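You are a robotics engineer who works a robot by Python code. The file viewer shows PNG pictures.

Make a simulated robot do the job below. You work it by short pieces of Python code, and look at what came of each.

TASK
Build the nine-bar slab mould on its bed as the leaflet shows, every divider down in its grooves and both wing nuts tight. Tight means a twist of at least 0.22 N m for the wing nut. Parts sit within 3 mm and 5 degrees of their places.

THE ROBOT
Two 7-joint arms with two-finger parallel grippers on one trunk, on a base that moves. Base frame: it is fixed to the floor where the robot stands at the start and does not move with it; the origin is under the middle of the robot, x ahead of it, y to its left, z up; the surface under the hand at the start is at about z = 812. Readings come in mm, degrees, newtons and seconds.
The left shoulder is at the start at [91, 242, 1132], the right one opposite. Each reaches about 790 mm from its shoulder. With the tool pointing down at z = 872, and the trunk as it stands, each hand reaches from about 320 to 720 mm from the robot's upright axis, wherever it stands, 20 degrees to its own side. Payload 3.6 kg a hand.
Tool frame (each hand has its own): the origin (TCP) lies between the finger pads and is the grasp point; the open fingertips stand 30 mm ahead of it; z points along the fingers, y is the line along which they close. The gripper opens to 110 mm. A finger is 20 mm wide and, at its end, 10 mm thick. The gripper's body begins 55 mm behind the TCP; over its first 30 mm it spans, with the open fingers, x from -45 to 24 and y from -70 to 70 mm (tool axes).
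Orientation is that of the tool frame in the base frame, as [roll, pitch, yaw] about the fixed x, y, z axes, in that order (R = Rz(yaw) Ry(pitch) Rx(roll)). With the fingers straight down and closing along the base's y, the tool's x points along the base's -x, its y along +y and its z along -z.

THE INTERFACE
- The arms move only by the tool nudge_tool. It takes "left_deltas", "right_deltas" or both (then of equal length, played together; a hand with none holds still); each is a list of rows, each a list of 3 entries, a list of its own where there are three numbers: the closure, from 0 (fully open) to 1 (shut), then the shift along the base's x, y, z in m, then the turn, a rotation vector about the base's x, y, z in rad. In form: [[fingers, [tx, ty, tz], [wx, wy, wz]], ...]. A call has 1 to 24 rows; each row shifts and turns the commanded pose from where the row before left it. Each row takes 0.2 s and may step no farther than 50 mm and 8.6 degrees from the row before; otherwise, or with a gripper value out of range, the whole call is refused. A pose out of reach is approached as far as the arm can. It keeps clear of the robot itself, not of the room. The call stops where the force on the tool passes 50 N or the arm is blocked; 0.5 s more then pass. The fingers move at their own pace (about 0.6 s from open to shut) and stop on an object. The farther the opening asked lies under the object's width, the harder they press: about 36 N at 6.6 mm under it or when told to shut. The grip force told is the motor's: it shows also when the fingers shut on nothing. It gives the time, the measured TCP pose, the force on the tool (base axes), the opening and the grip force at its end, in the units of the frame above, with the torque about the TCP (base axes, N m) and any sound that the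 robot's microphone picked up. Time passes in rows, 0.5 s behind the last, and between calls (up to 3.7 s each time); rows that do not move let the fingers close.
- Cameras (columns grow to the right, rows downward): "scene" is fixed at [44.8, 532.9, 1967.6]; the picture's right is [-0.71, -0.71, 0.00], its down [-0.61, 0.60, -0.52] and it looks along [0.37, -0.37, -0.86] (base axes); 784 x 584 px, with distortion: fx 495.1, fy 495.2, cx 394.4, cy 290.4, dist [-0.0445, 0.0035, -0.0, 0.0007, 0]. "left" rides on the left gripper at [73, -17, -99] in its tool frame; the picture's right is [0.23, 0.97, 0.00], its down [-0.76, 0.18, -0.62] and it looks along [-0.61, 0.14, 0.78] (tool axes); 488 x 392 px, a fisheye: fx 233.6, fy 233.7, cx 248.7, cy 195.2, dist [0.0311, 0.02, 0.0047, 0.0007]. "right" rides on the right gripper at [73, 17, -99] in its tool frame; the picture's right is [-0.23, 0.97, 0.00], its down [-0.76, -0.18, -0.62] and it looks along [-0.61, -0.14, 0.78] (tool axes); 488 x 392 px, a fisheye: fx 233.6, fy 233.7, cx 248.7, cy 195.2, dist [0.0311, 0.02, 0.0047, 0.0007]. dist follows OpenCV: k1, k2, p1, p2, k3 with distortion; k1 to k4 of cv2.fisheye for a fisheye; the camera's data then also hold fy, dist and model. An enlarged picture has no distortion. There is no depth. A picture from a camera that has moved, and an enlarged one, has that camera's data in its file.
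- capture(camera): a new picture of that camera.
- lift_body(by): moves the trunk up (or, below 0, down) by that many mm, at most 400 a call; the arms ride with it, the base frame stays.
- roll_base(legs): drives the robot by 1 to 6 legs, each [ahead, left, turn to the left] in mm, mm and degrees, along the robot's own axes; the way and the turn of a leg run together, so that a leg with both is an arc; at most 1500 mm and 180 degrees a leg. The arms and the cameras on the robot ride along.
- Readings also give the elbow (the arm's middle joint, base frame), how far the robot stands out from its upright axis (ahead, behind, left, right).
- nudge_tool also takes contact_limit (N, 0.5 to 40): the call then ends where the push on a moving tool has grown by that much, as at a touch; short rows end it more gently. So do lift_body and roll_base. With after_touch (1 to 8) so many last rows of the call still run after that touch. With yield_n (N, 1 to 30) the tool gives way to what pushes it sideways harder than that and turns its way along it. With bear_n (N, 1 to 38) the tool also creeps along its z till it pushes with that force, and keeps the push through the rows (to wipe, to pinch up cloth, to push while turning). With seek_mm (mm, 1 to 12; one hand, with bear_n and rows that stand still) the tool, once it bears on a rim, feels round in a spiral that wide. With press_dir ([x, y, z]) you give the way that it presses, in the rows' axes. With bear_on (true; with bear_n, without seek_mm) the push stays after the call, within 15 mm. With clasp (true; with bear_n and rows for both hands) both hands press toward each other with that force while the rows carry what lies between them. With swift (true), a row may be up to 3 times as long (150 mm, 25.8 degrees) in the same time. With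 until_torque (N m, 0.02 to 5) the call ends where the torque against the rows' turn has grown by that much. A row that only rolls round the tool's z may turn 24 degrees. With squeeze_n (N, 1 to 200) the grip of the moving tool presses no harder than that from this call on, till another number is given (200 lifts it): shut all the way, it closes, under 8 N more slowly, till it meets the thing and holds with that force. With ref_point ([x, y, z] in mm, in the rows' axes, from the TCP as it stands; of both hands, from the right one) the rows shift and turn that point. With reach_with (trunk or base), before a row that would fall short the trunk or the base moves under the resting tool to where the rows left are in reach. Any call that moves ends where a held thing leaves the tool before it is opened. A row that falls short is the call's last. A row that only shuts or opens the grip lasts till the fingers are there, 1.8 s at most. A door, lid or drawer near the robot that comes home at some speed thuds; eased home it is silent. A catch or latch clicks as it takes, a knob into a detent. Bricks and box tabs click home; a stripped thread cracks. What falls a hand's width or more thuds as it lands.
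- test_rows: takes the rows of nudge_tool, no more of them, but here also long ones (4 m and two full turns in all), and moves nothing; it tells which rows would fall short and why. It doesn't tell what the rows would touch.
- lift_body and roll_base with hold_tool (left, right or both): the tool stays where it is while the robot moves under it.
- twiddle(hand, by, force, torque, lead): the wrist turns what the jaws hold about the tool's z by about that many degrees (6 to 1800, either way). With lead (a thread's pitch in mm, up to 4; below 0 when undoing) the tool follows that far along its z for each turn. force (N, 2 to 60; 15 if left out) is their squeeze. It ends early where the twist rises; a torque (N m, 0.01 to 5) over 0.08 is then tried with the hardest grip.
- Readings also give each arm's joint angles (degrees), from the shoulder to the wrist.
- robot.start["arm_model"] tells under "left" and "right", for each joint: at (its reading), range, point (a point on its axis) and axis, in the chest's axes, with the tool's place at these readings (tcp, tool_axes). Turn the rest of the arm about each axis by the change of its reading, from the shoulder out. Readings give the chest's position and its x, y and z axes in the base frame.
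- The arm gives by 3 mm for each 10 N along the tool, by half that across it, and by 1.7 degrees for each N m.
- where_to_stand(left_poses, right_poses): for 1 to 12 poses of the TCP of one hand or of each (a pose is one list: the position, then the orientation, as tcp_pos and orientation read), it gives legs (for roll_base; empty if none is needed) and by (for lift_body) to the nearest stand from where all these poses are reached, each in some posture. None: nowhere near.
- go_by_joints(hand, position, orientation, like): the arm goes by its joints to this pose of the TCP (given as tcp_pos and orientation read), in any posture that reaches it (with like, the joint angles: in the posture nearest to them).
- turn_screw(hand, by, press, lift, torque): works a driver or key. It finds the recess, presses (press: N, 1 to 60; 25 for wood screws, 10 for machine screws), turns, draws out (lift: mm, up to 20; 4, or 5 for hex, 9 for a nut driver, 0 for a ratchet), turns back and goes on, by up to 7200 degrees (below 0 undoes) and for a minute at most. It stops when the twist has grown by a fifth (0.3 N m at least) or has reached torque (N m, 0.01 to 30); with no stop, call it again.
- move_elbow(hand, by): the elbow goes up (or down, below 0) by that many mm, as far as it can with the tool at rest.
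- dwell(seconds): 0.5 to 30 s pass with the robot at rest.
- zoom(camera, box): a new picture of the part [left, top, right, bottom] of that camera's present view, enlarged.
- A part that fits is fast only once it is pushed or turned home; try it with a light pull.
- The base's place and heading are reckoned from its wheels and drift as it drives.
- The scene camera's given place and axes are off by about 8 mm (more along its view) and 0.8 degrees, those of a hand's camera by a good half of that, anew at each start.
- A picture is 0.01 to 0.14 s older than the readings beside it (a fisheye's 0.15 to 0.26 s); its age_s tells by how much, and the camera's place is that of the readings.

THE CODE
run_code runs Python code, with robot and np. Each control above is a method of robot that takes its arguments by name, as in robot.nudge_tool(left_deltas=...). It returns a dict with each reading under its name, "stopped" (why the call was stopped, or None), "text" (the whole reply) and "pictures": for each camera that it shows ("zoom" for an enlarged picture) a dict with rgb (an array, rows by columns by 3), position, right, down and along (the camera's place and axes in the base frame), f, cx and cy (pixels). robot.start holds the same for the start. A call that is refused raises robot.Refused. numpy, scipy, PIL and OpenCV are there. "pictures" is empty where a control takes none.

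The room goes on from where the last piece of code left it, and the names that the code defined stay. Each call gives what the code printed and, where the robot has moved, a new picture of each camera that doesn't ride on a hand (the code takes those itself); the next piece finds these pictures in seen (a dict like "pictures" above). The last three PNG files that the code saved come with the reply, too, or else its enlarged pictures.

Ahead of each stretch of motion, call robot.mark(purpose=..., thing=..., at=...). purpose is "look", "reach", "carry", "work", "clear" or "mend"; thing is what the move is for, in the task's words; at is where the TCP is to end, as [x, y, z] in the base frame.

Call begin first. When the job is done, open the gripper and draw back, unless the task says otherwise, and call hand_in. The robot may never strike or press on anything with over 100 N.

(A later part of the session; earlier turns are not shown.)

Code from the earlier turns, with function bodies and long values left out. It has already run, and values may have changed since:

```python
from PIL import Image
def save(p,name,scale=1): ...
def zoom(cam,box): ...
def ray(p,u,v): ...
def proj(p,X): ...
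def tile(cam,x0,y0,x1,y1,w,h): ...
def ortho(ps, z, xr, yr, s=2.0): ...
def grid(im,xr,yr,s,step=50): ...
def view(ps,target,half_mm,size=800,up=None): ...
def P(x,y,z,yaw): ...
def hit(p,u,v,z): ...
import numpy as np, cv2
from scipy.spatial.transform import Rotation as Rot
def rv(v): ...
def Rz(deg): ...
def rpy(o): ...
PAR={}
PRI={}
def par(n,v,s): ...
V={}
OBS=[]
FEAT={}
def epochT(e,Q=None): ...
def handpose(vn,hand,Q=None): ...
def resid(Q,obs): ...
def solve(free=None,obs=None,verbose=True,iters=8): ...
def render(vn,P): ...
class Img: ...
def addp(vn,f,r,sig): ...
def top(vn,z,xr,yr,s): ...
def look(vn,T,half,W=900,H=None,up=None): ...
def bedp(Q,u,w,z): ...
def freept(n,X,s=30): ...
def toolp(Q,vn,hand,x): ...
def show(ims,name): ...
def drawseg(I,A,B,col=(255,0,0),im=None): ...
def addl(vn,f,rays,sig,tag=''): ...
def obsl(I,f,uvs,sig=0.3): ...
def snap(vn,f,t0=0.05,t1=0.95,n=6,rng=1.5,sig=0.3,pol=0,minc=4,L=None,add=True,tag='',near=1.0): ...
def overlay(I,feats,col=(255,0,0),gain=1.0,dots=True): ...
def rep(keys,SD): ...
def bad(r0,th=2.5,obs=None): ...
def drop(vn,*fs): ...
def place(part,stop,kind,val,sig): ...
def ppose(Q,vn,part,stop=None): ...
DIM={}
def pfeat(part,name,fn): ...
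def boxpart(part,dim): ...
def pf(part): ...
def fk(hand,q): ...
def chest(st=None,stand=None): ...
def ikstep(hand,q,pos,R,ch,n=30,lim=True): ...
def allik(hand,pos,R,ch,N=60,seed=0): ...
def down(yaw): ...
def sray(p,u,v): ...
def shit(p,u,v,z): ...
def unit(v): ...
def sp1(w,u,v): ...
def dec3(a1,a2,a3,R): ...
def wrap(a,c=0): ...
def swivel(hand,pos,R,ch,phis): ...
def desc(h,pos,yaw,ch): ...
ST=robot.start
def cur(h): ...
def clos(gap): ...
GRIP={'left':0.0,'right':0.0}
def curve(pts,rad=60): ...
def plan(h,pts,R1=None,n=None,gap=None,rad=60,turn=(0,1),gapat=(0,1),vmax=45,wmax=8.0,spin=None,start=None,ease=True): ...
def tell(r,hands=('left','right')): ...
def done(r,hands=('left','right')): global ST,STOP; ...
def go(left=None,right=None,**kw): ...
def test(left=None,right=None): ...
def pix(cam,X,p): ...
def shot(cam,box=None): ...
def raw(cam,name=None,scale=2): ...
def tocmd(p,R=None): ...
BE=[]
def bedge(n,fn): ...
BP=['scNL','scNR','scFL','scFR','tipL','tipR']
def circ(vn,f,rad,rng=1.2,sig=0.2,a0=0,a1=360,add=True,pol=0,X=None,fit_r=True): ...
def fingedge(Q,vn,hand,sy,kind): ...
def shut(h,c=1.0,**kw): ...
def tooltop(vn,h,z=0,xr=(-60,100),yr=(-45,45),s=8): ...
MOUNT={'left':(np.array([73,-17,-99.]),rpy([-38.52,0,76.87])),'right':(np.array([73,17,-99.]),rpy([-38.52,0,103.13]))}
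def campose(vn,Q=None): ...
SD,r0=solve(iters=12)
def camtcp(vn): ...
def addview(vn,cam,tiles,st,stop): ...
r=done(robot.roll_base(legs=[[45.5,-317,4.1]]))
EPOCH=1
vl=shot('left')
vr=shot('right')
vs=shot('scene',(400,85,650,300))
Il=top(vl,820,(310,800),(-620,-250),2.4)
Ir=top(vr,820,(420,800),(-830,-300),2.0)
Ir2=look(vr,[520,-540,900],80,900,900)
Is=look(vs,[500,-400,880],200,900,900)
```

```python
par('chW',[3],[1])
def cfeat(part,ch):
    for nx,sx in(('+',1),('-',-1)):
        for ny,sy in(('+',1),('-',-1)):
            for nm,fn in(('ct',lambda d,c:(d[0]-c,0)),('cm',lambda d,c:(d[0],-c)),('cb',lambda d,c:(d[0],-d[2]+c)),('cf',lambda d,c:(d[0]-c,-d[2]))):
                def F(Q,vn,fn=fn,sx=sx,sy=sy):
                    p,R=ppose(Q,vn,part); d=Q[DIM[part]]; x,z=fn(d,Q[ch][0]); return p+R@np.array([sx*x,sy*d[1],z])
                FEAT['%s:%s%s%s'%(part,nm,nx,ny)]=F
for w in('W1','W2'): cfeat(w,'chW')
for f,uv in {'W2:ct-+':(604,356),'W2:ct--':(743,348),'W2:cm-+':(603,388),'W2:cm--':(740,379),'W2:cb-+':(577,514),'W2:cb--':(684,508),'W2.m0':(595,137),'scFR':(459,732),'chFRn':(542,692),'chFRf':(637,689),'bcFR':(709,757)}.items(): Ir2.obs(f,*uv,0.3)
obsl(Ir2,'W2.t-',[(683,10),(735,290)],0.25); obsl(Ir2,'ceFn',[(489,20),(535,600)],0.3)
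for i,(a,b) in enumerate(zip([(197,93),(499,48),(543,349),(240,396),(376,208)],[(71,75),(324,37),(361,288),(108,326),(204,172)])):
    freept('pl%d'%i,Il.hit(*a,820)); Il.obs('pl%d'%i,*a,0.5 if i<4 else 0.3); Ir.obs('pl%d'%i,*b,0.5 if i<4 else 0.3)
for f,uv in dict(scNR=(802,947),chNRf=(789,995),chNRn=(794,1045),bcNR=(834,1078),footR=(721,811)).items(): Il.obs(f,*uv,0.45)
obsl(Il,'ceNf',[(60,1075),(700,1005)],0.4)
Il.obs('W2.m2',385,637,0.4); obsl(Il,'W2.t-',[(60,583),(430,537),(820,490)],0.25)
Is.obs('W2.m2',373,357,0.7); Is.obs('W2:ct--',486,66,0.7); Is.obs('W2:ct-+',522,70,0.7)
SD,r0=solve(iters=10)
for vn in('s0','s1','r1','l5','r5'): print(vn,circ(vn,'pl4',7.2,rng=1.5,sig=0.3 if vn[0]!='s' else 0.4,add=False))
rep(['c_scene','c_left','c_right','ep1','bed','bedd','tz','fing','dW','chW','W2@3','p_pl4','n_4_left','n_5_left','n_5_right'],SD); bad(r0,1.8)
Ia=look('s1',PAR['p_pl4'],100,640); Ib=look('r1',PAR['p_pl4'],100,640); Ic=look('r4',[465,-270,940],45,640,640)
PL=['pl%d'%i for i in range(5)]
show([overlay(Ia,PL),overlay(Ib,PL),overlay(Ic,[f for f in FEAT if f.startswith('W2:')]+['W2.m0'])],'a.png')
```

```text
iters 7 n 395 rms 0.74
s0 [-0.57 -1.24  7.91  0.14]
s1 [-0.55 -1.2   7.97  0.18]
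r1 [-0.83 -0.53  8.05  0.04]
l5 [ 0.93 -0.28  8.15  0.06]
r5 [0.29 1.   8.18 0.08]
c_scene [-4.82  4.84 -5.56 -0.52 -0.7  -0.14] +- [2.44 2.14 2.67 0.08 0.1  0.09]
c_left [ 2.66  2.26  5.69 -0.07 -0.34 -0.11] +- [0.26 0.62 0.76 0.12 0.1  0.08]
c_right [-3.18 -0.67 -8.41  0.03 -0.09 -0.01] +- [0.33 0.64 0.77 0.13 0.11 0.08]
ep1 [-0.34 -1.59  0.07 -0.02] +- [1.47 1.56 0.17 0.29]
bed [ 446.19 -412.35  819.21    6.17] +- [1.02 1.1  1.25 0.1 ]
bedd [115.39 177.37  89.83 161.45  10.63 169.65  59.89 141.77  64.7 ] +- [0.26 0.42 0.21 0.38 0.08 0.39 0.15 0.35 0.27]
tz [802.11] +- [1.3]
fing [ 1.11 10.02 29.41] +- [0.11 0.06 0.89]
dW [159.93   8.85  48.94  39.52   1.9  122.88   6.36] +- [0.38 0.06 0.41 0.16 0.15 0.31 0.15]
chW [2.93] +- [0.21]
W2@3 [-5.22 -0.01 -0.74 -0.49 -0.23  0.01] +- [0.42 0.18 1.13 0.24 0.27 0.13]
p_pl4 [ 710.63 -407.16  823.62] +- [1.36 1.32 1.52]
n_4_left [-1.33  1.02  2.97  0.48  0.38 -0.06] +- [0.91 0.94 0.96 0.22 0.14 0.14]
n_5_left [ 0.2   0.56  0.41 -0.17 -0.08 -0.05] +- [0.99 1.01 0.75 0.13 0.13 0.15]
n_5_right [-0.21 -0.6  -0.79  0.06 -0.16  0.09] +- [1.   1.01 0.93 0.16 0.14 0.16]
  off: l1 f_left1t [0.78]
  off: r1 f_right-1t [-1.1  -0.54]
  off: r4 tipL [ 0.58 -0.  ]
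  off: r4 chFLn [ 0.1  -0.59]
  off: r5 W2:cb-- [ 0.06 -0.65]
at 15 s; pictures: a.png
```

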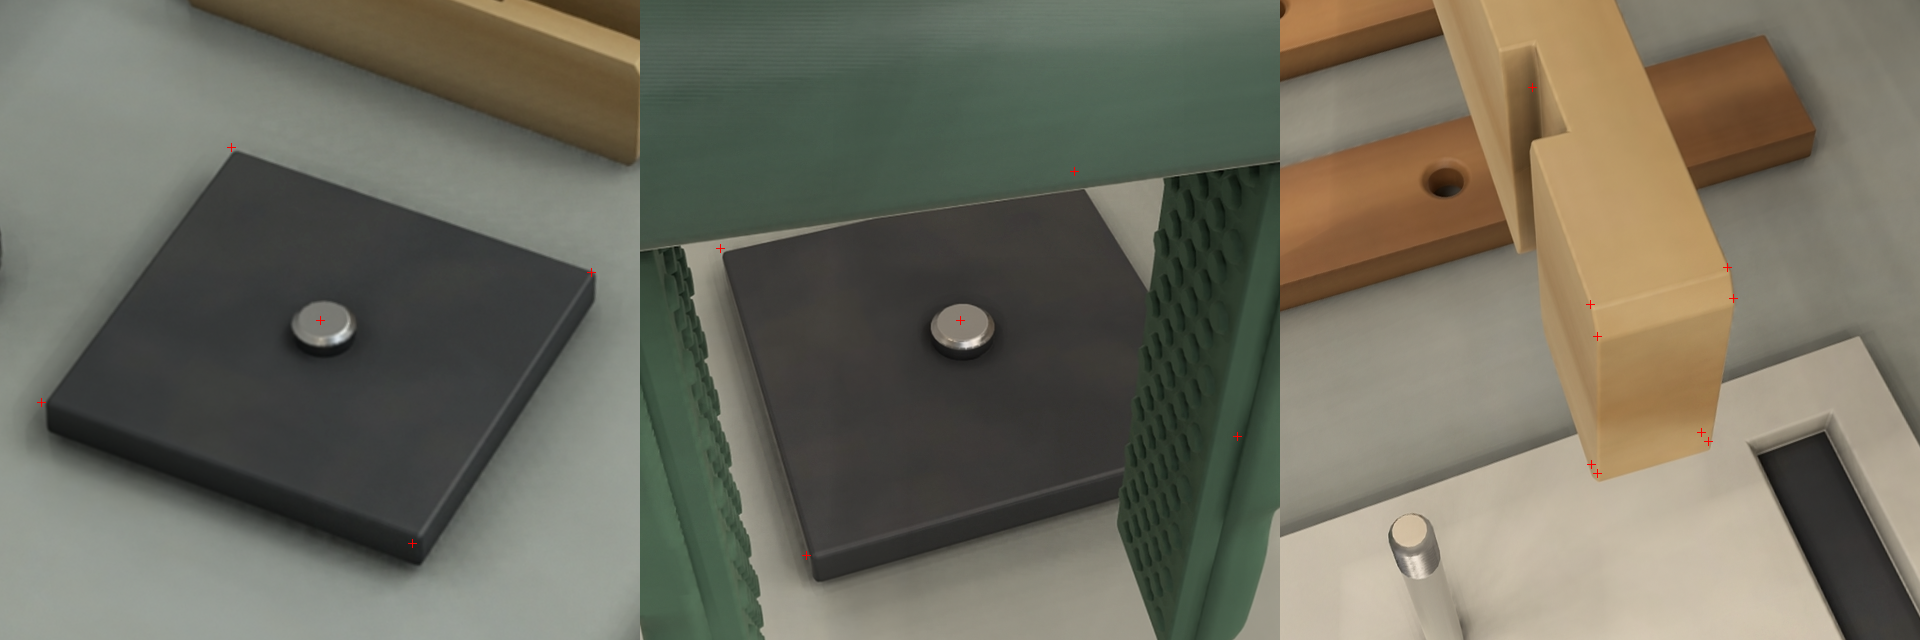

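```python
for f,uv in dict(pl0=(48,402),pl1=(234,151),pl2=(594,272),pl3=(418,541)).items(): Ia.obs(f,*uv,0.7)
for f,uv in dict(pl0=(83,254),pl3=(173,553)).items(): Ib.obs(f,*uv,0.6)
for vn in('s1','r1','l5','r5'): circ(vn,'pl4',8.1,rng=1.2,sig=0.25 if vn[0]!='s' else 0.4)
drop('r4',*[f for f in FEAT if f.startswith('W2')])
for k in PAR:
    if k.startswith('n_'): PRI[k]=(np.zeros(6),np.array([1.2,1.2,1.2,.2,.2,.2]))
for k in('n_1_left','n_1_right','n_4_left','n_2_left'): PRI[k]=(np.zeros(6),np.array([2.5,2.5,2.5,.4,.4,.4]))
drop('r1','f_right-1t'); drop('l1','f_left1t')
SD,r0=solve(iters=10)
rep(['c_scene','c_left','c_right','ep1','bed','bedd','tz','fing','dW','chW','W2@3','n_5_left','n_5_right'],SD); bad(r0,1.8)
def inbed(part,vn):
    p,R=ppose(PAR,vn,part); b=PAR['bed']; Rb=Rz(b[3]); Rr=Rb.T@R; yaw=np.degrees(np.arctan2(Rr[1,0],Rr[0,0]))
    return np.r_[Rb.T@(p-b[:3]),np.degrees(Rot.from_matrix(Rz(-yaw)@Rr).as_rotvec())[:2],yaw]
print('W2 in bed frame',inbed('W2','l5'))
# depth of the channel
par('chd',[8,9.3,160.3],[3,1,1])
for nu,su in(('N',-1),('F',1)):
    for nw,sw in(('L',1),('R',-1)):
        for ni,si in(('n',-1),('f',1)):
            FEAT['cf'+nu+nw+ni]=lambda Q,vn,su=su,sw=sw,si=si: bedp(Q,su*Q['bedd'][2]+si*Q['chd'][1],sw*Q['chd'][2],-Q['chd'][0])
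CF=[f for f in FEAT if f.startswith('cf')]+[f for f in FEAT if f.startswith('ch')]
Ia=look('r1',FEAT['chFRf'](PAR,'r1'),25,640); Ib=look('r1',FEAT['chFLf'](PAR,'r1'),25,640); Ic=look('l5',FEAT['chNRn'](PAR,'r1'),25,640)
show([overlay(Ia,CF),overlay(Ib,CF),overlay(Ic,CF)],'a.png')
```

```text
iters 4 n 398 rms 0.48
c_scene [-4.52  4.78 -5.72 -0.51 -0.72 -0.13] +- [2.23 1.95 2.6  0.07 0.09 0.09]
c_left [ 2.52  2.05  6.36 -0.14 -0.3  -0.12] +- [0.24 0.61 0.76 0.11 0.09 0.08]
c_right [-3.12 -0.61 -7.82  0.02 -0.11 -0.06] +- [0.3  0.63 0.77 0.12 0.11 0.08]
ep1 [-0.08 -1.42  0.01 -0.04] +- [1.28 1.32 0.17 0.29]
bed [ 446.39 -412.37  819.24    6.17] +- [0.83 0.86 1.22 0.09]
bedd [115.37 177.37  89.79 161.44  10.65 169.63  59.9  141.74  64.68] +- [0.25 0.39 0.2  0.34 0.08 0.36 0.14 0.33 0.27]
tz [802.18] +- [1.28]
fing [ 0.87  9.94 29.53] +- [0.11 0.06 0.89]
dW [159.77   8.84  48.94  39.48   1.9  122.87   6.36] +- [0.38 0.07 0.42 0.16 0.15 0.3  0.15]
chW [2.95] +- [0.21]
W2@3 [-4.7   0.25  0.39 -0.14 -0.24  0.12] +- [0.4  0.18 1.11 0.29 0.26 0.14]
n_5_left [ 0.31 -0.13  0.01 -0.1   0.11 -0.07] +- [0.93 0.93 0.67 0.13 0.12 0.15]
n_5_right [-0.32  0.09 -0.65 -0.08 -0.1   0.1 ] +- [0.93 0.93 0.81 0.15 0.14 0.15]
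W2 in bed frame [ 84.01   2.21 144.62  -0.11   0.05  90.9 ]
at 15 s; pictures: a.png
```

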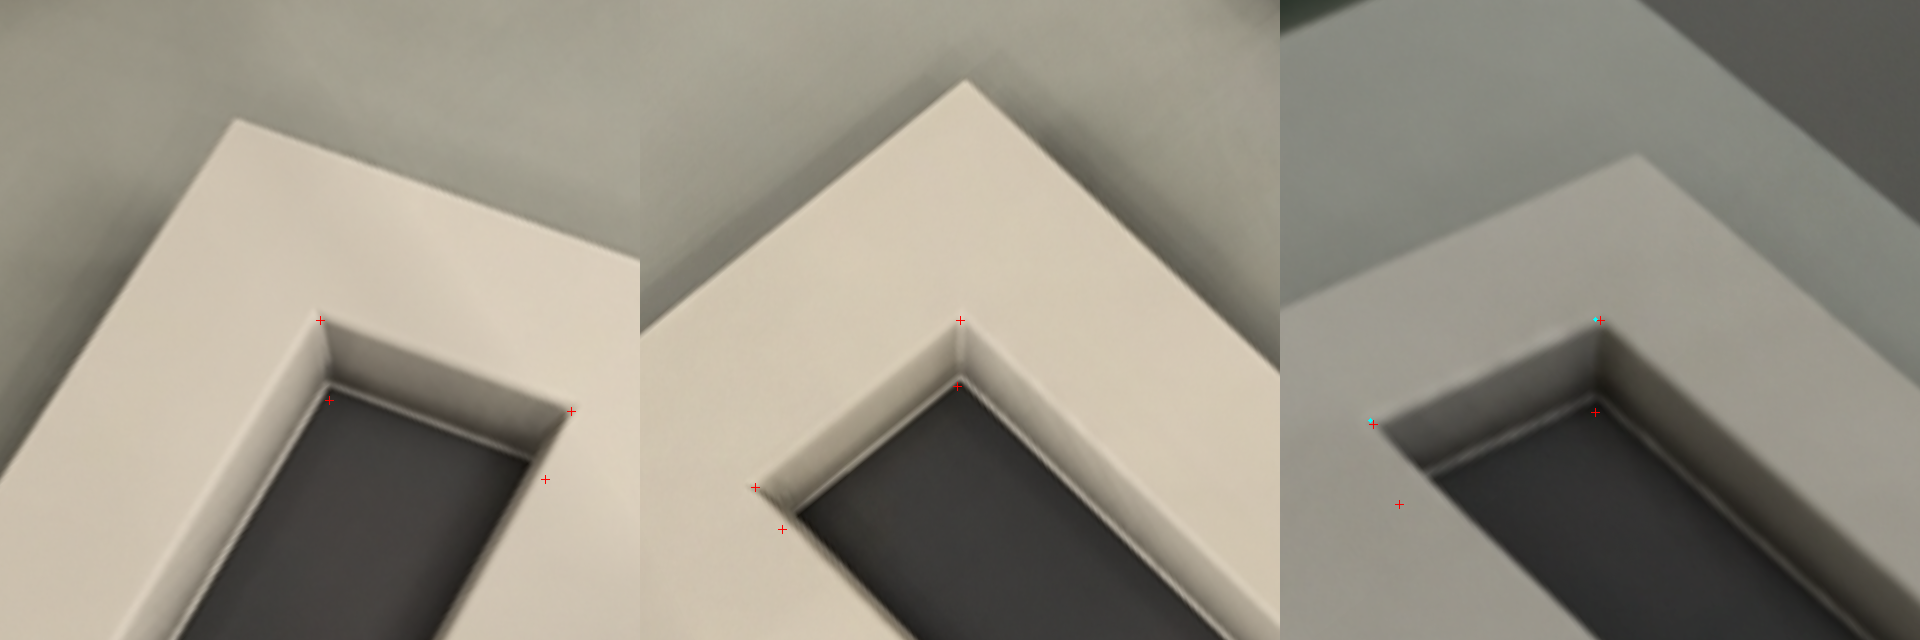

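```python
def hold(h,n=1,c=None): return [[GRIP[h] if c is None else c,[0,0,0],[0,0,0]] for _ in range(n)]
def still(rows,n=1): return rows+[[rows[-1][0],[0,0,0],[0,0,0]] for _ in range(n)]
def aim(part,h,vn,u,w,z,yaw,tilt=(0,0)):
    """reading-frame TCP pose that puts the held part at this place in the bed frame (from the estimate at view vn)"""
    pp,Rp=ppose(PAR,vn,part); ph,Rh=handpose(vn,h); b=PAR['bed']
    pt=bedp(PAR,u,w,z); Rt=Rz(b[3]+yaw)@rv(np.radians([tilt[0],tilt[1],0])); D=Rt@Rp.T
    p1=pt+D@(ph-pp); Re,_=epochT(EPOCH); p0,R0=V[vn]['tcp'][h]
    return p0+Re.T@(p1-ph), Re.T@D@Re@R0
for vn in('l5',): pass
p,R=aim('W2','left','l5',PAR['bedd'][2],0,PAR['dW'][2]+5,90)
print(p)
robot.mark(purpose='carry',thing='first long wall',at=p.round(1).tolist())
go(still(plan('left',[p+[0,0,30],p],R,rad=30,vmax=25),2))
vl=shot('left'); vr=shot('right',(240,0,488,180)); vs=shot('scene',(440,130,620,290))
Il=top(vl,820,(380,680),(-560,-270),3); Ir2=look(vr,[545,-545,840],55,900,900)
WC=[f for f in FEAT if f.startswith('W2:')]
show([overlay(Il,BE+BP+PL+['W2.m2'],gain=1.3),overlay(Ir2,WC+['W2.m0','scFR','bcFR','chFRn','chFRf'])],'a.png')
Is=look(vs,[520,-330,840],110,1000,900); Image.fromarray(overlay(Is,pf('W2'))).save('b.png')
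```

```text
[ 535.15 -396.48  872.72]
t 16.9 stopped: None
  left [536.6, -396.7, 871.8] [-179.8, 0.2, 96.0] F [0.9, -0.2, -1.7] T [0.03, -0.01, -0.02] gap 17.8 grip 36.3 
     q [84.1, -11.4, -81.0, 67.8, 108.6, -116.1, 27.2] elbow [424.5, -130.4, 1046.0]
  * left_mean force [0.04, 0.03, -1.5]
  * right_mean force [-0.03, -0.16, -0.22]
  * left joints allow a turn about the tool's z of [200.0, -170.0]
  chest [128.5, -305.8, 1137.2] base [61.4, -309.9, 4.4]
at 17 s; pictures: scene, a.png, b.png
```

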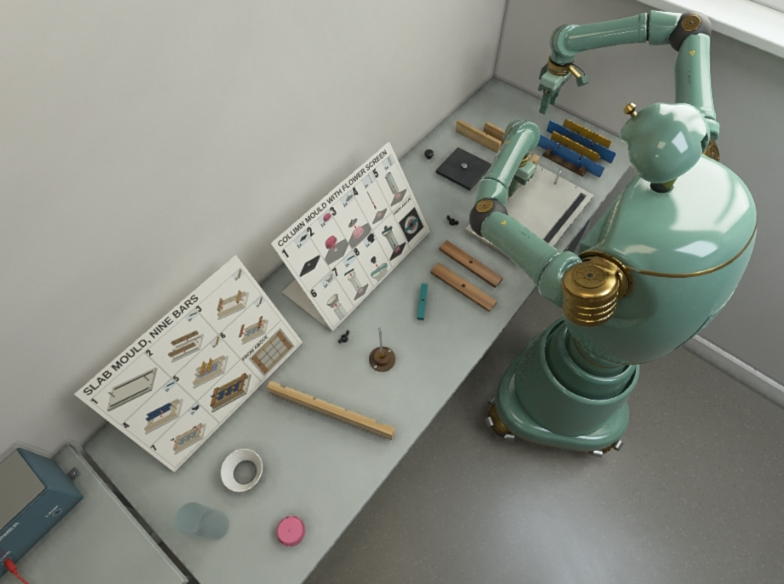

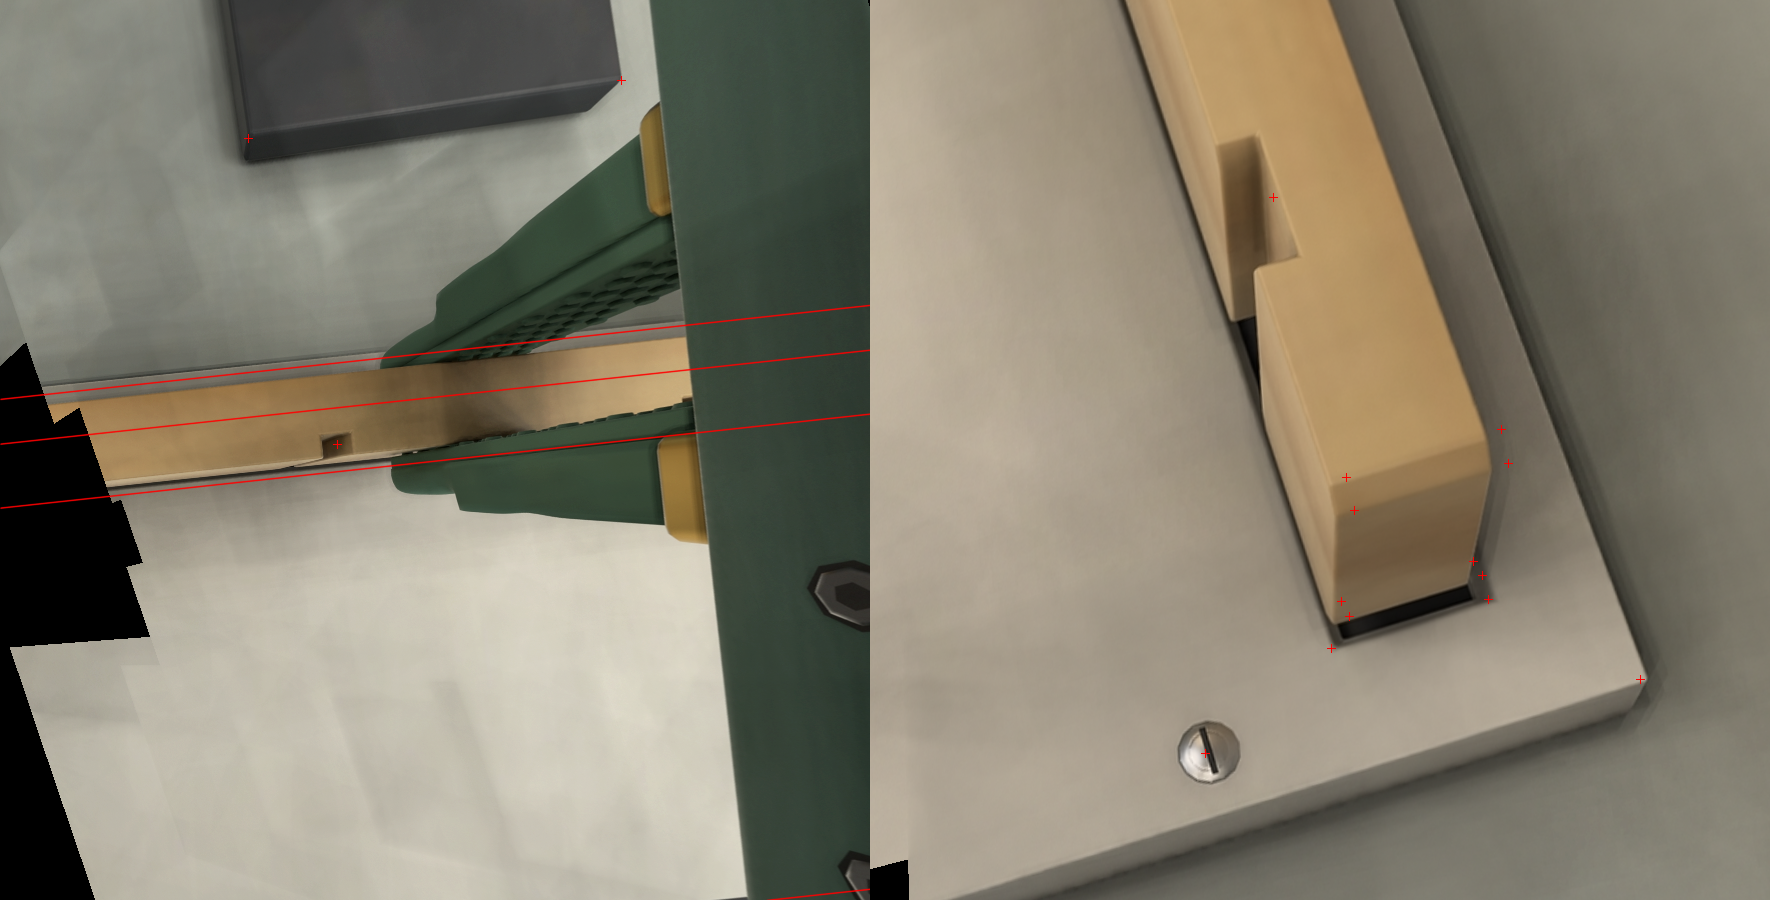

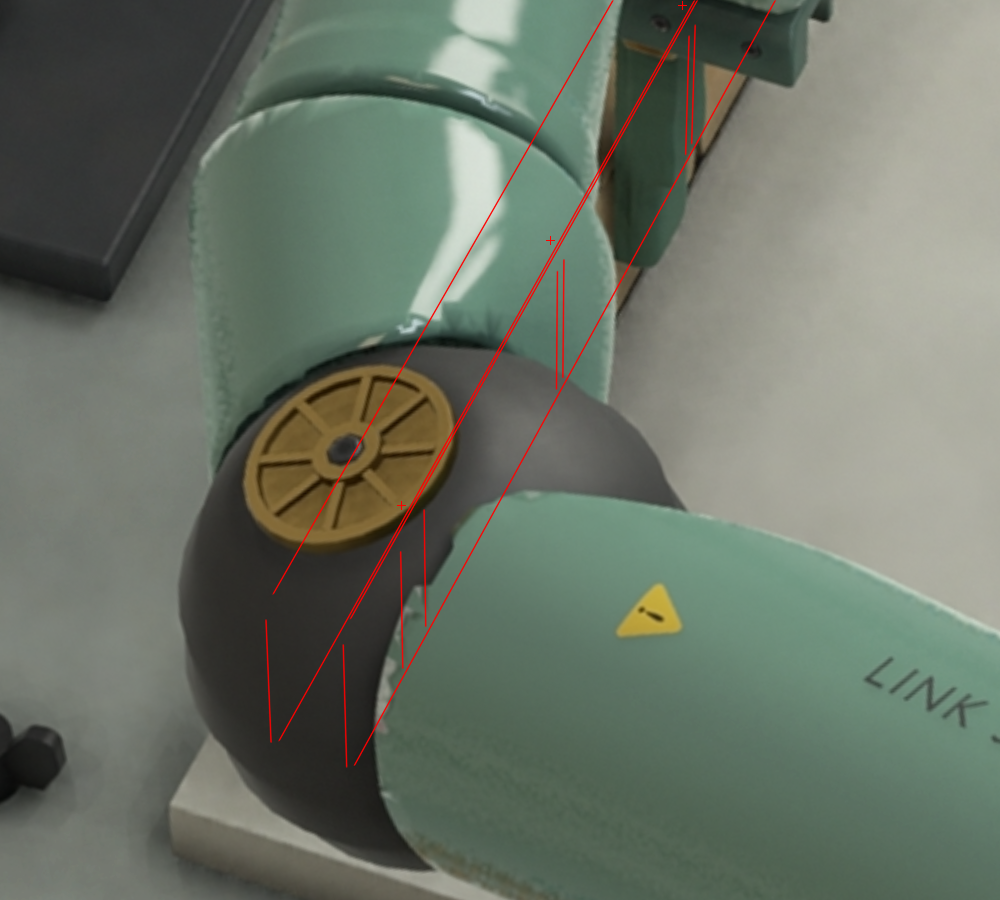

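```python
for f,uv in {'W2:ct-+':(462,486),'W2:ct--':(614,435),'W2:cm-+':(468,516),'W2:cm--':(621,468),'W2:cb-+':(466,623),'W2:cb--':(598,584),'W2.m0':(387,201),'scFR':(339,752),'chFRn':(466,648),'chFRf':(622,600),'bcFR':(775,678)}.items(): Ir2.obs(f,*uv,0.3)
Il.obs('pl3',249,133,0.6); Il.obs('pl2',620,79,0.6); Il.obs('W2.m2',336,444,0.4)
obsl(Il,'beF',[(100,378),(350,354),(650,323)],0.4)
par('n_6_right',PAR['n_5_right'],[.5,.5,.5,.12,.12,.12]); PRI['n_6_left']=(np.zeros(6),np.array([1.5,1.5,1.5,.25,.25,.25]))
def local(stop,extra=()):
    fr=[k for k in PAR if k.startswith('n_%d_'%stop)]+list(extra)
    return solve(fr,[o for o in OBS if V[o['v']]['stop']==stop],verbose=False)
local(6)
print(snap('l6','beF',0.5,0.85,n=5,rng=1.0,sig=0.25),snap('l6','W2.t-',0.58,0.78,n=3,rng=1.0,sig=0.25),snap('l6','beN',0.3,0.9,n=5,rng=1.5,sig=0.4),snap('l6','ceNf',0.2,0.9,n=5,rng=1.5,sig=0.4))
print(snap('r6','beF',0.02,0.5,n=5,rng=1.0,sig=0.3),snap('r6','W2.t-',0.02,0.4,n=5,rng=1.0,sig=0.25),snap('r6','W2.b+',0.15,0.35,n=3,rng=1.0,sig=0.3))
SD,r0=solve(); bad(r0,1.8)
rep(['c_left','c_right','ep1','bed','tz','fing','dW','W2@3','n_6_left','n_6_right'],SD)
print('W2 in bed frame',inbed('W2','l6'),'goal',PAR['bedd'][2])
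```

```text
[-0.45 -0.36 -0.29 -0.23 -0.15] [0.02 0.04 0.03] [0.07 0.13 0.13  nan  nan] [0.1  0.14 0.21 0.22 0.3 ]
[0.48 0.56 0.59 0.63 0.6 ] [0.03 0.14 0.25 0.32 0.42] [-0.22 -0.1  -0.  ]
iters 4 n 455 rms 0.49
  off: r5 W2:cb-+ [0.05 0.69]
c_left [ 2.46  2.07  6.36 -0.14 -0.28 -0.11] +- [0.23 0.61 0.75 0.11 0.09 0.08]
c_right [-3.1  -0.57 -7.8   0.03 -0.12 -0.05] +- [0.29 0.63 0.77 0.11 0.1  0.08]
ep1 [-0.61 -1.34  0.07 -0.05] +- [1.05 1.13 0.13 0.29]
bed [ 446.46 -412.45  819.2     6.17] +- [0.83 0.84 1.17 0.09]
tz [802.09] +- [1.23]
fing [ 0.85  9.94 29.49] +- [0.11 0.06 0.89]
dW [159.84   8.84  48.97  39.5    1.9  122.92   6.36] +- [0.35 0.06 0.4  0.15 0.15 0.29 0.15]
W2@3 [-4.89  0.23  0.04  0.06 -0.16  0.05] +- [0.35 0.16 1.08 0.21 0.23 0.12]
n_6_left [-1.98 -0.4   0.43  0.1  -0.18  0.02] +- [0.66 0.71 0.66 0.15 0.14 0.13]
n_6_right [-0.23  0.23 -0.71 -0.06 -0.07  0.1 ] +- [0.44 0.45 0.47 0.11 0.11 0.1 ]
W2 in bed frame [88.32 -0.29 53.12  0.08 -0.04 89.97] goal 89.79400620361339
at 17 s; pictures: none, as the robot has not moved
```

```python
def lower(h,p,R,dz,step=3.0,limit=10,first=0.0,**kw):
    """one row that corrects sideways, then straight down by dz till touch"""
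    p0,R0=cur(h); d=p-p0; rows=[[GRIP[h],[d[0]/1000,d[1]/1000,-first/1000],Rot.from_matrix(R@R0.T).as_rotvec().tolist()]]
    n=int(np.ceil((dz-first)/step)); rows+=[[GRIP[h],[0,0,-(dz-first)/n/1000],[0,0,0]] for _ in range(n)]
    r=go(**{h:rows},contact_limit=limit,**kw); print('  went down',round(p0[2]-cur(h)[0][2],1)); return r
p,R=aim('W2','left','l6',PAR['bedd'][2],0,53.1,90)
robot.mark(purpose='carry',thing='first long wall',at=[float(p[0]),float(p[1]),float(p[2]-11)])
lower('left',p,R,16,step=2.5,limit=12)
vr=shot('right',(240,0,488,180)); Ir2=look(vr,[545,-545,840],55,900,900)
Image.fromarray(overlay(Ir2,WC+['W2.m0','scFR','bcFR','chFRn','chFRf'])).save('a.png')
```

```text
t 19.1 stopped: stopped in row 8 (left hand): the force on the tool changed by as much as was asked; the commanded pose now lies on the row's line, as far along as the tool got
  left [536.6, -396.2, 864.2] [-179.7, -0.1, 96.1] F [-2.4, -0.3, -0.3] T [-0.03, 0.03, -0.02] gap 17.8 grip 35.9 
     q [83.4, -11.6, -81.3, 66.9, 107.4, -115.4, 26.4] elbow [424.1, -131.5, 1043.7]
  * left joints allow a turn about the tool's z of [200.0, -170.0]
  * stopped in row 8 (left hand) the force on the tool changed by as much as was asked; the commanded pose now lies on the row's line, as far along as the tool got
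  chest [128.2, -305.9, 1137.1] base [61.4, -309.9, 4.4]
  went down 7.6
at 19 s; pictures: scene, a.png
```

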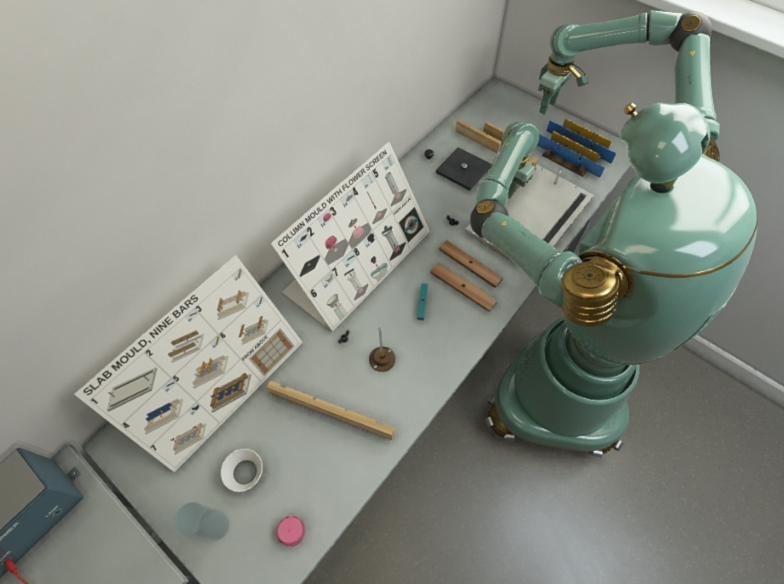

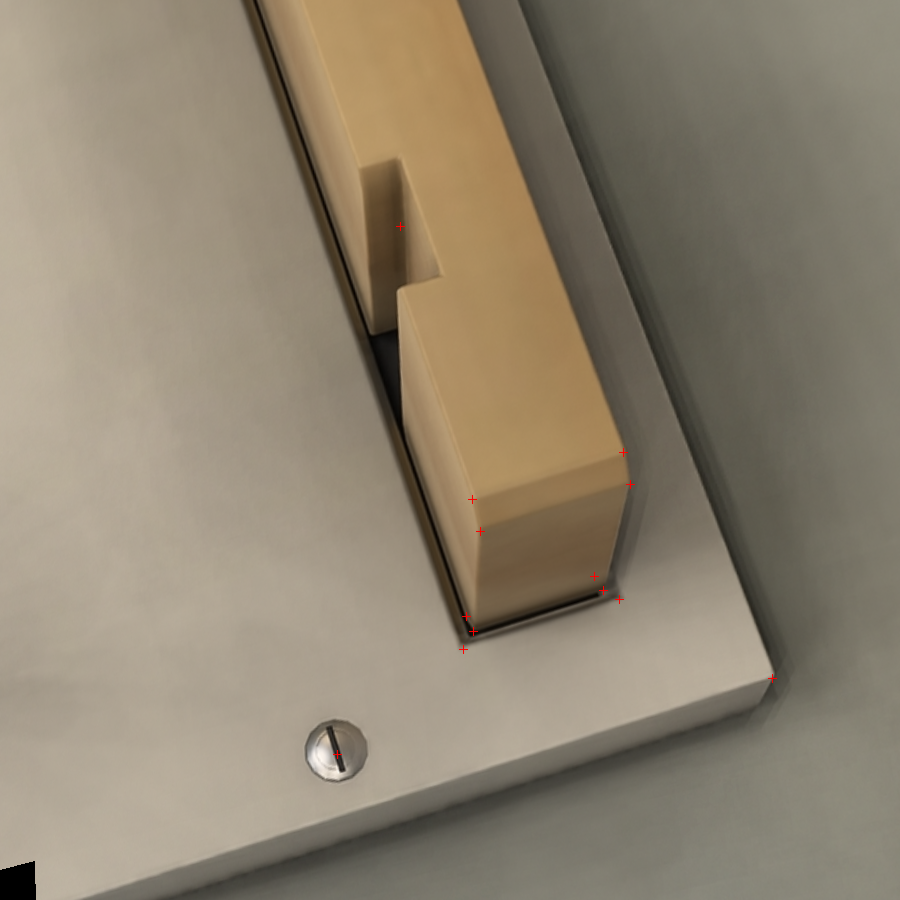

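```python
par('dE',[85,6,42,27,1.9],[4,1,3,2,1]); par('chE',[3],[1])
for e in('E1','E2'):
    boxpart(e,'dE'); cfeat(e,'chE')
    for i,sx in enumerate((-1,1)):
        pfeat(e,'m%d'%i,lambda d,sx=sx:[sx*d[3],d[1]-2,0])
        for ns,s in(('a',-1),('b',1)):
            pfeat(e,'g%d%s'%(i,ns),lambda d,sx=sx,s=s:[[sx*d[3]+s*d[4],d[1],-7],[sx*d[3]+s*d[4],d[1],-d[2]+3]])
place('E1',0,'table',[692,-599,0,0,0,186],[10,10,.01,.01,.01,3]); place('E2',0,'table',[765,-540,0,0,0,186],[10,10,.01,.01,.01,3])
EC=lambda e:[f for f in FEAT if f.startswith(e+':')]
Ia=look('s0',[725,-570,825],140,1000,700); Ib=look('r1',[690,-590,825],100,900,700)
show([overlay(Ia,EC('E1')+EC('E2')),overlay(Ib,EC('E1')+EC('E2'))],'a.png')
Ic=look('r5',[680,-575,825],80,900,900); Id=look('l0',[690,-580,825],110,900,900)
show([overlay(Ic,EC('E1')+EC('E2')),overlay(Id,EC('E1')+EC('E2'))],'b.png')
```

```text
at 19 s; pictures: a.png, b.png
```

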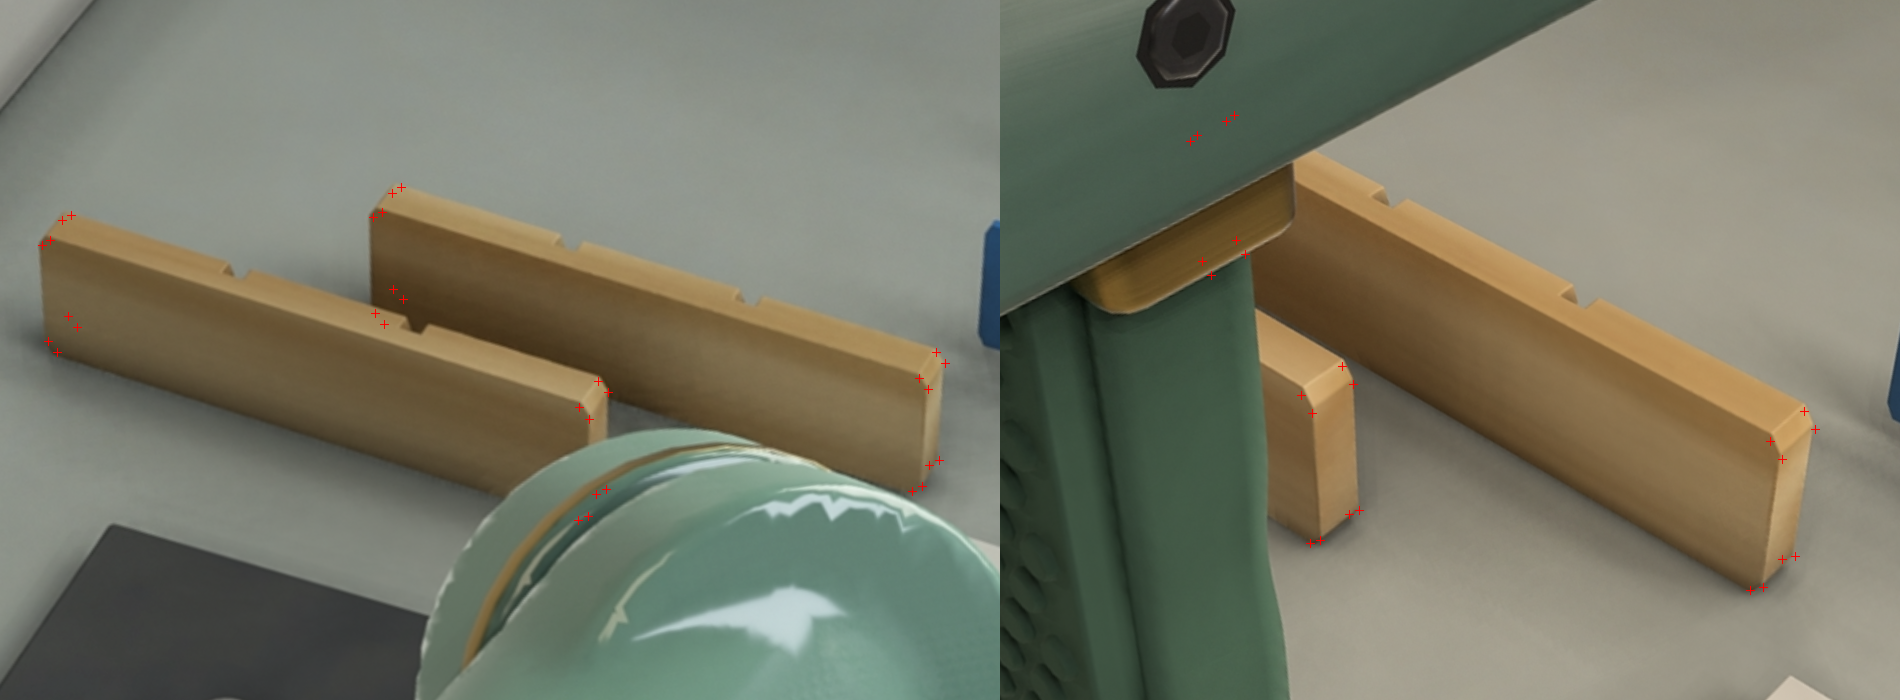

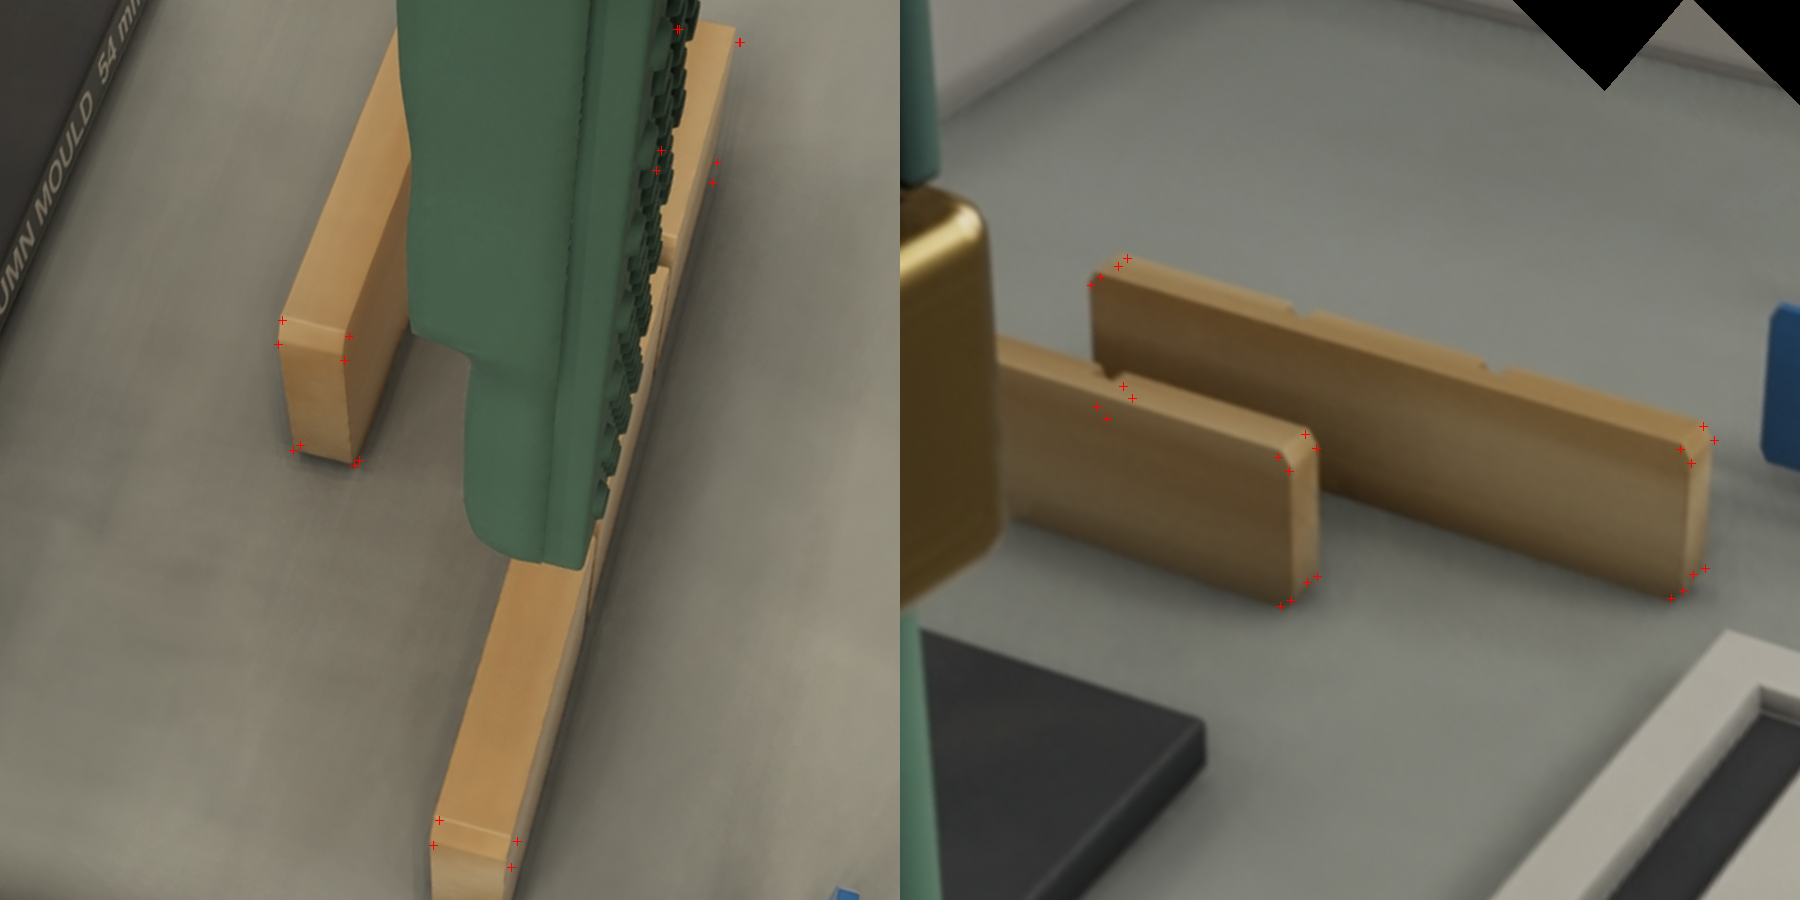

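```python
def clicks(I,d,sig=0.4,du=0,dv=0):
    for f,uv in d.items(): I.obs(f,uv[0]-du,uv[1]-dv,sig)
clicks(Ia,{'E2:ct-+':(68,213),'E2:ct--':(47,235),'E2:cm--':(39,243),'E2:ct++':(600,376),'E2:ct+-':(580,402),'E2:cm+-':(589,414),'E2:cm++':(608,388),'E1:ct-+':(397,184),'E1:ct--':(378,207),'E1:cm--':(369,215),'E1:ct++':(934,348),'E1:ct+-':(917,374),'E1:cm+-':(926,387),'E1:cm++':(943,360)},0.6)
clicks(Ib,{'E1:ct++':(804,403),'E1:ct+-':(771,432),'E1:cm+-':(782,453),'E1:cm++':(814,423),'E1:cb+-':(763,585),'E1:cf+-':(750,591),'E2:ct++':(343,360),'E2:ct+-':(303,388),'E2:cm+-':(314,407),'E2:cm++':(353,379),'E2:cb+-':(320,538)},0.4)
clicks(Ic,{'E2:ct+-':(284,317),'E2:ct++':(346,331),'E2:cm+-':(279,340),'E2:cm++':(342,354),'E2:cb+-':(294,452),'E2:cb++':(352,464),'E1:ct+-':(437,817),'E1:ct++':(512,836),'E1:cm+-':(431,843),'E1:cm++':(506,861),'E1:ct-+':(735,28)},0.35)
clicks(Id,{'E1:ct++':(803,420),'E1:ct+-':(779,444),'E2:ct++':(407,428),'E2:ct+-':(380,451)},0.7)
clicks(Ir2,{'W2:ct-+':(474,500),'W2:ct--':(623,452),'W2:cm-+':(480,530),'W2:cm--':(630,484),'W2.m0':(400,223),'scFR':(336,750),'bcFR':(773,676)},0.3)
par('n_7_right',PAR['n_6_right'],[.5,.5,.5,.12,.12,.12])
SD,r0=solve()
print(snap('r1','E1.b-',0.5,1,rng=1,sig=0.4),snap('s0','E2.b-',0.05,0.7,rng=1,sig=0.5),snap('r1','E1.t-',0.4,1,rng=1,sig=0.4),snap('r1','E1.t+',0.7,1,n=3,rng=1,sig=0.4))
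SD,r0=solve(); bad(r0,1.8); rep(['dE','chE','E1@0','E2@0','dW','tz','bed','n_7_left'],SD); print(inbed('W2','r7'))
```

```text
iters 4 n 549 rms 0.49
[0.34 0.38 0.45 0.49 0.56 0.6 ] [0.67 0.7  0.76 0.76 0.79 0.77] [-0.26 -0.23 -0.19 -0.17 -0.16 -0.15] [-0.42 -0.39 -0.38]
iters 3 n 570 rms 0.49
  off: r5 W2:cb-+ [0.07 0.69]
dE [85.41  5.79 44.26 27.    1.9 ] +- [0.23 0.08 0.22 2.   1.  ]
chE [3.11] +- [0.11]
E1@0 [ 692.25 -598.2     0.     -0.      0.    186.2 ] +- [1.16 1.16 0.01 0.01 0.01 0.15]
E2@0 [ 764.9  -539.39   -0.     -0.      0.    186.43] +- [1.2  1.16 0.01 0.01 0.01 0.2 ]
dW [159.86   8.84  48.96  39.5    1.9  122.9    6.36] +- [0.33 0.05 0.39 0.15 0.15 0.28 0.15]
tz [801.94] +- [1.18]
bed [ 446.46 -412.49  819.3     6.17] +- [0.81 0.83 1.15 0.09]
n_7_left [-0.22 -0.27  0.02  0.01  0.   -0.01] +- [0.7  0.69 1.11 0.2  0.2  0.18]
[90.21  0.01 45.03  0.39 -0.28 90.07]
at 19 s; pictures: none, as the robot has not moved
```

```python
def press(h,f=15,n=5,**kw):
    z0=cur(h)[0][2]; r=go(**{h:hold(h,n)},bear_n=f,**kw); print('  sank',round(z0-cur(h)[0][2],1)); return r
robot.mark(purpose='work',thing='first long wall, pressed into its channel',at=(cur('left')[0]-[0,0,1]).round(1).tolist())
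press('left',15,5,yield_n=3)
vr=shot('right',(240,0,488,180)); Ir2=look(vr,[545,-545,840],55,900,900)
Image.fromarray(overlay(Ir2,WC+['W2.m0','scFR','bcFR','chFRn','chFRf'])).save('a.png')
```

```text
t 20.2 stopped: None
  left [536.6, -396.2, 864.1] [-179.8, 0.0, 96.1] F [-4.5, 0.6, 12.6] T [0.09, 0.12, 0.02] gap 17.8 grip 36.1 
     q [83.3, -11.8, -81.2, 66.6, 107.3, -115.4, 26.1] elbow [422.5, -131.5, 1044.5]
  * left_mean force [-3.09, 0.05, 11.48]
  * right_mean force [0.15, -0.02, 0.13]
  * left joints allow a turn about the tool's z of [200.0, -170.0]
  chest [127.7, -305.1, 1136.9] base [61.4, -309.9, 4.4]
  sank 0.1
at 20 s; pictures: scene, a.png
```

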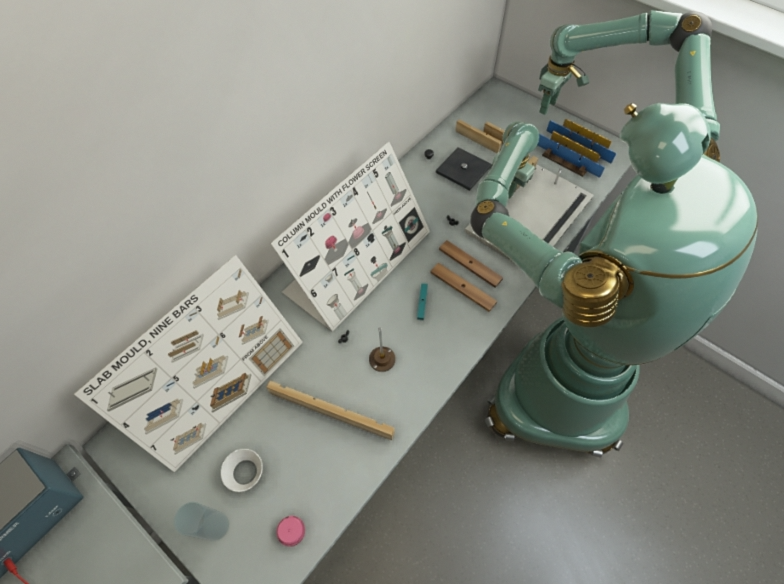

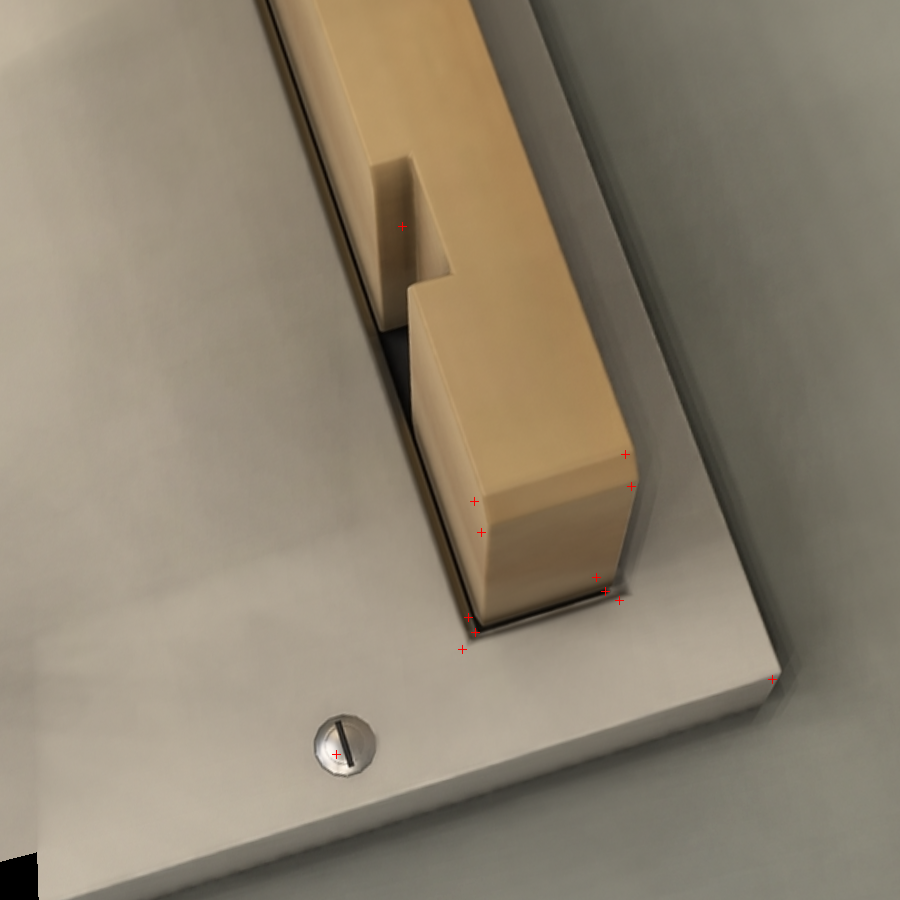

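```python
w=PAR['W1@0']; zt=PAR['tz'][0]+PAR['dW'][2]
p1,R1=tocmd([w[0],w[1],zt+55],down(w[5]-180))
p,R=cur('left')
g=GRIP['left']; GRIP['left']=clos(36)
L=[[clos(36),[0,0,0],[0,0,0]]]+still(plan('left',[[p[0],p[1],965],[450,100,1060],[p1[0],p1[1],1060],p1],R1,gap=44,rad=[55,150,100],turn=(0.1,0.9),gapat=(0.3,0.8),vmax=48),2)
GRIP['left']=g
print(len(L),p1); ok=test(L)
ch=chest(ST); print(desc('left',p1-[0,0,57],w[5]-180,ch))
L2=[[0.6,((p1-p)/1000+[0,0,0.1]).tolist(),[0,0,np.radians(w[5]-180-96.1)]],[0.6,[0,0,-0.157],[0,0,0]]]; test(L2)
```

```text
27 [409.98 413.47 905.95]
test: every row is in reach
phi -30..144 best 132 marg 20 q[  38   61    5   54   91 -123 -151] el[ 199  217 1012]
test: every row is in reach
at 20 s; pictures: scene
```

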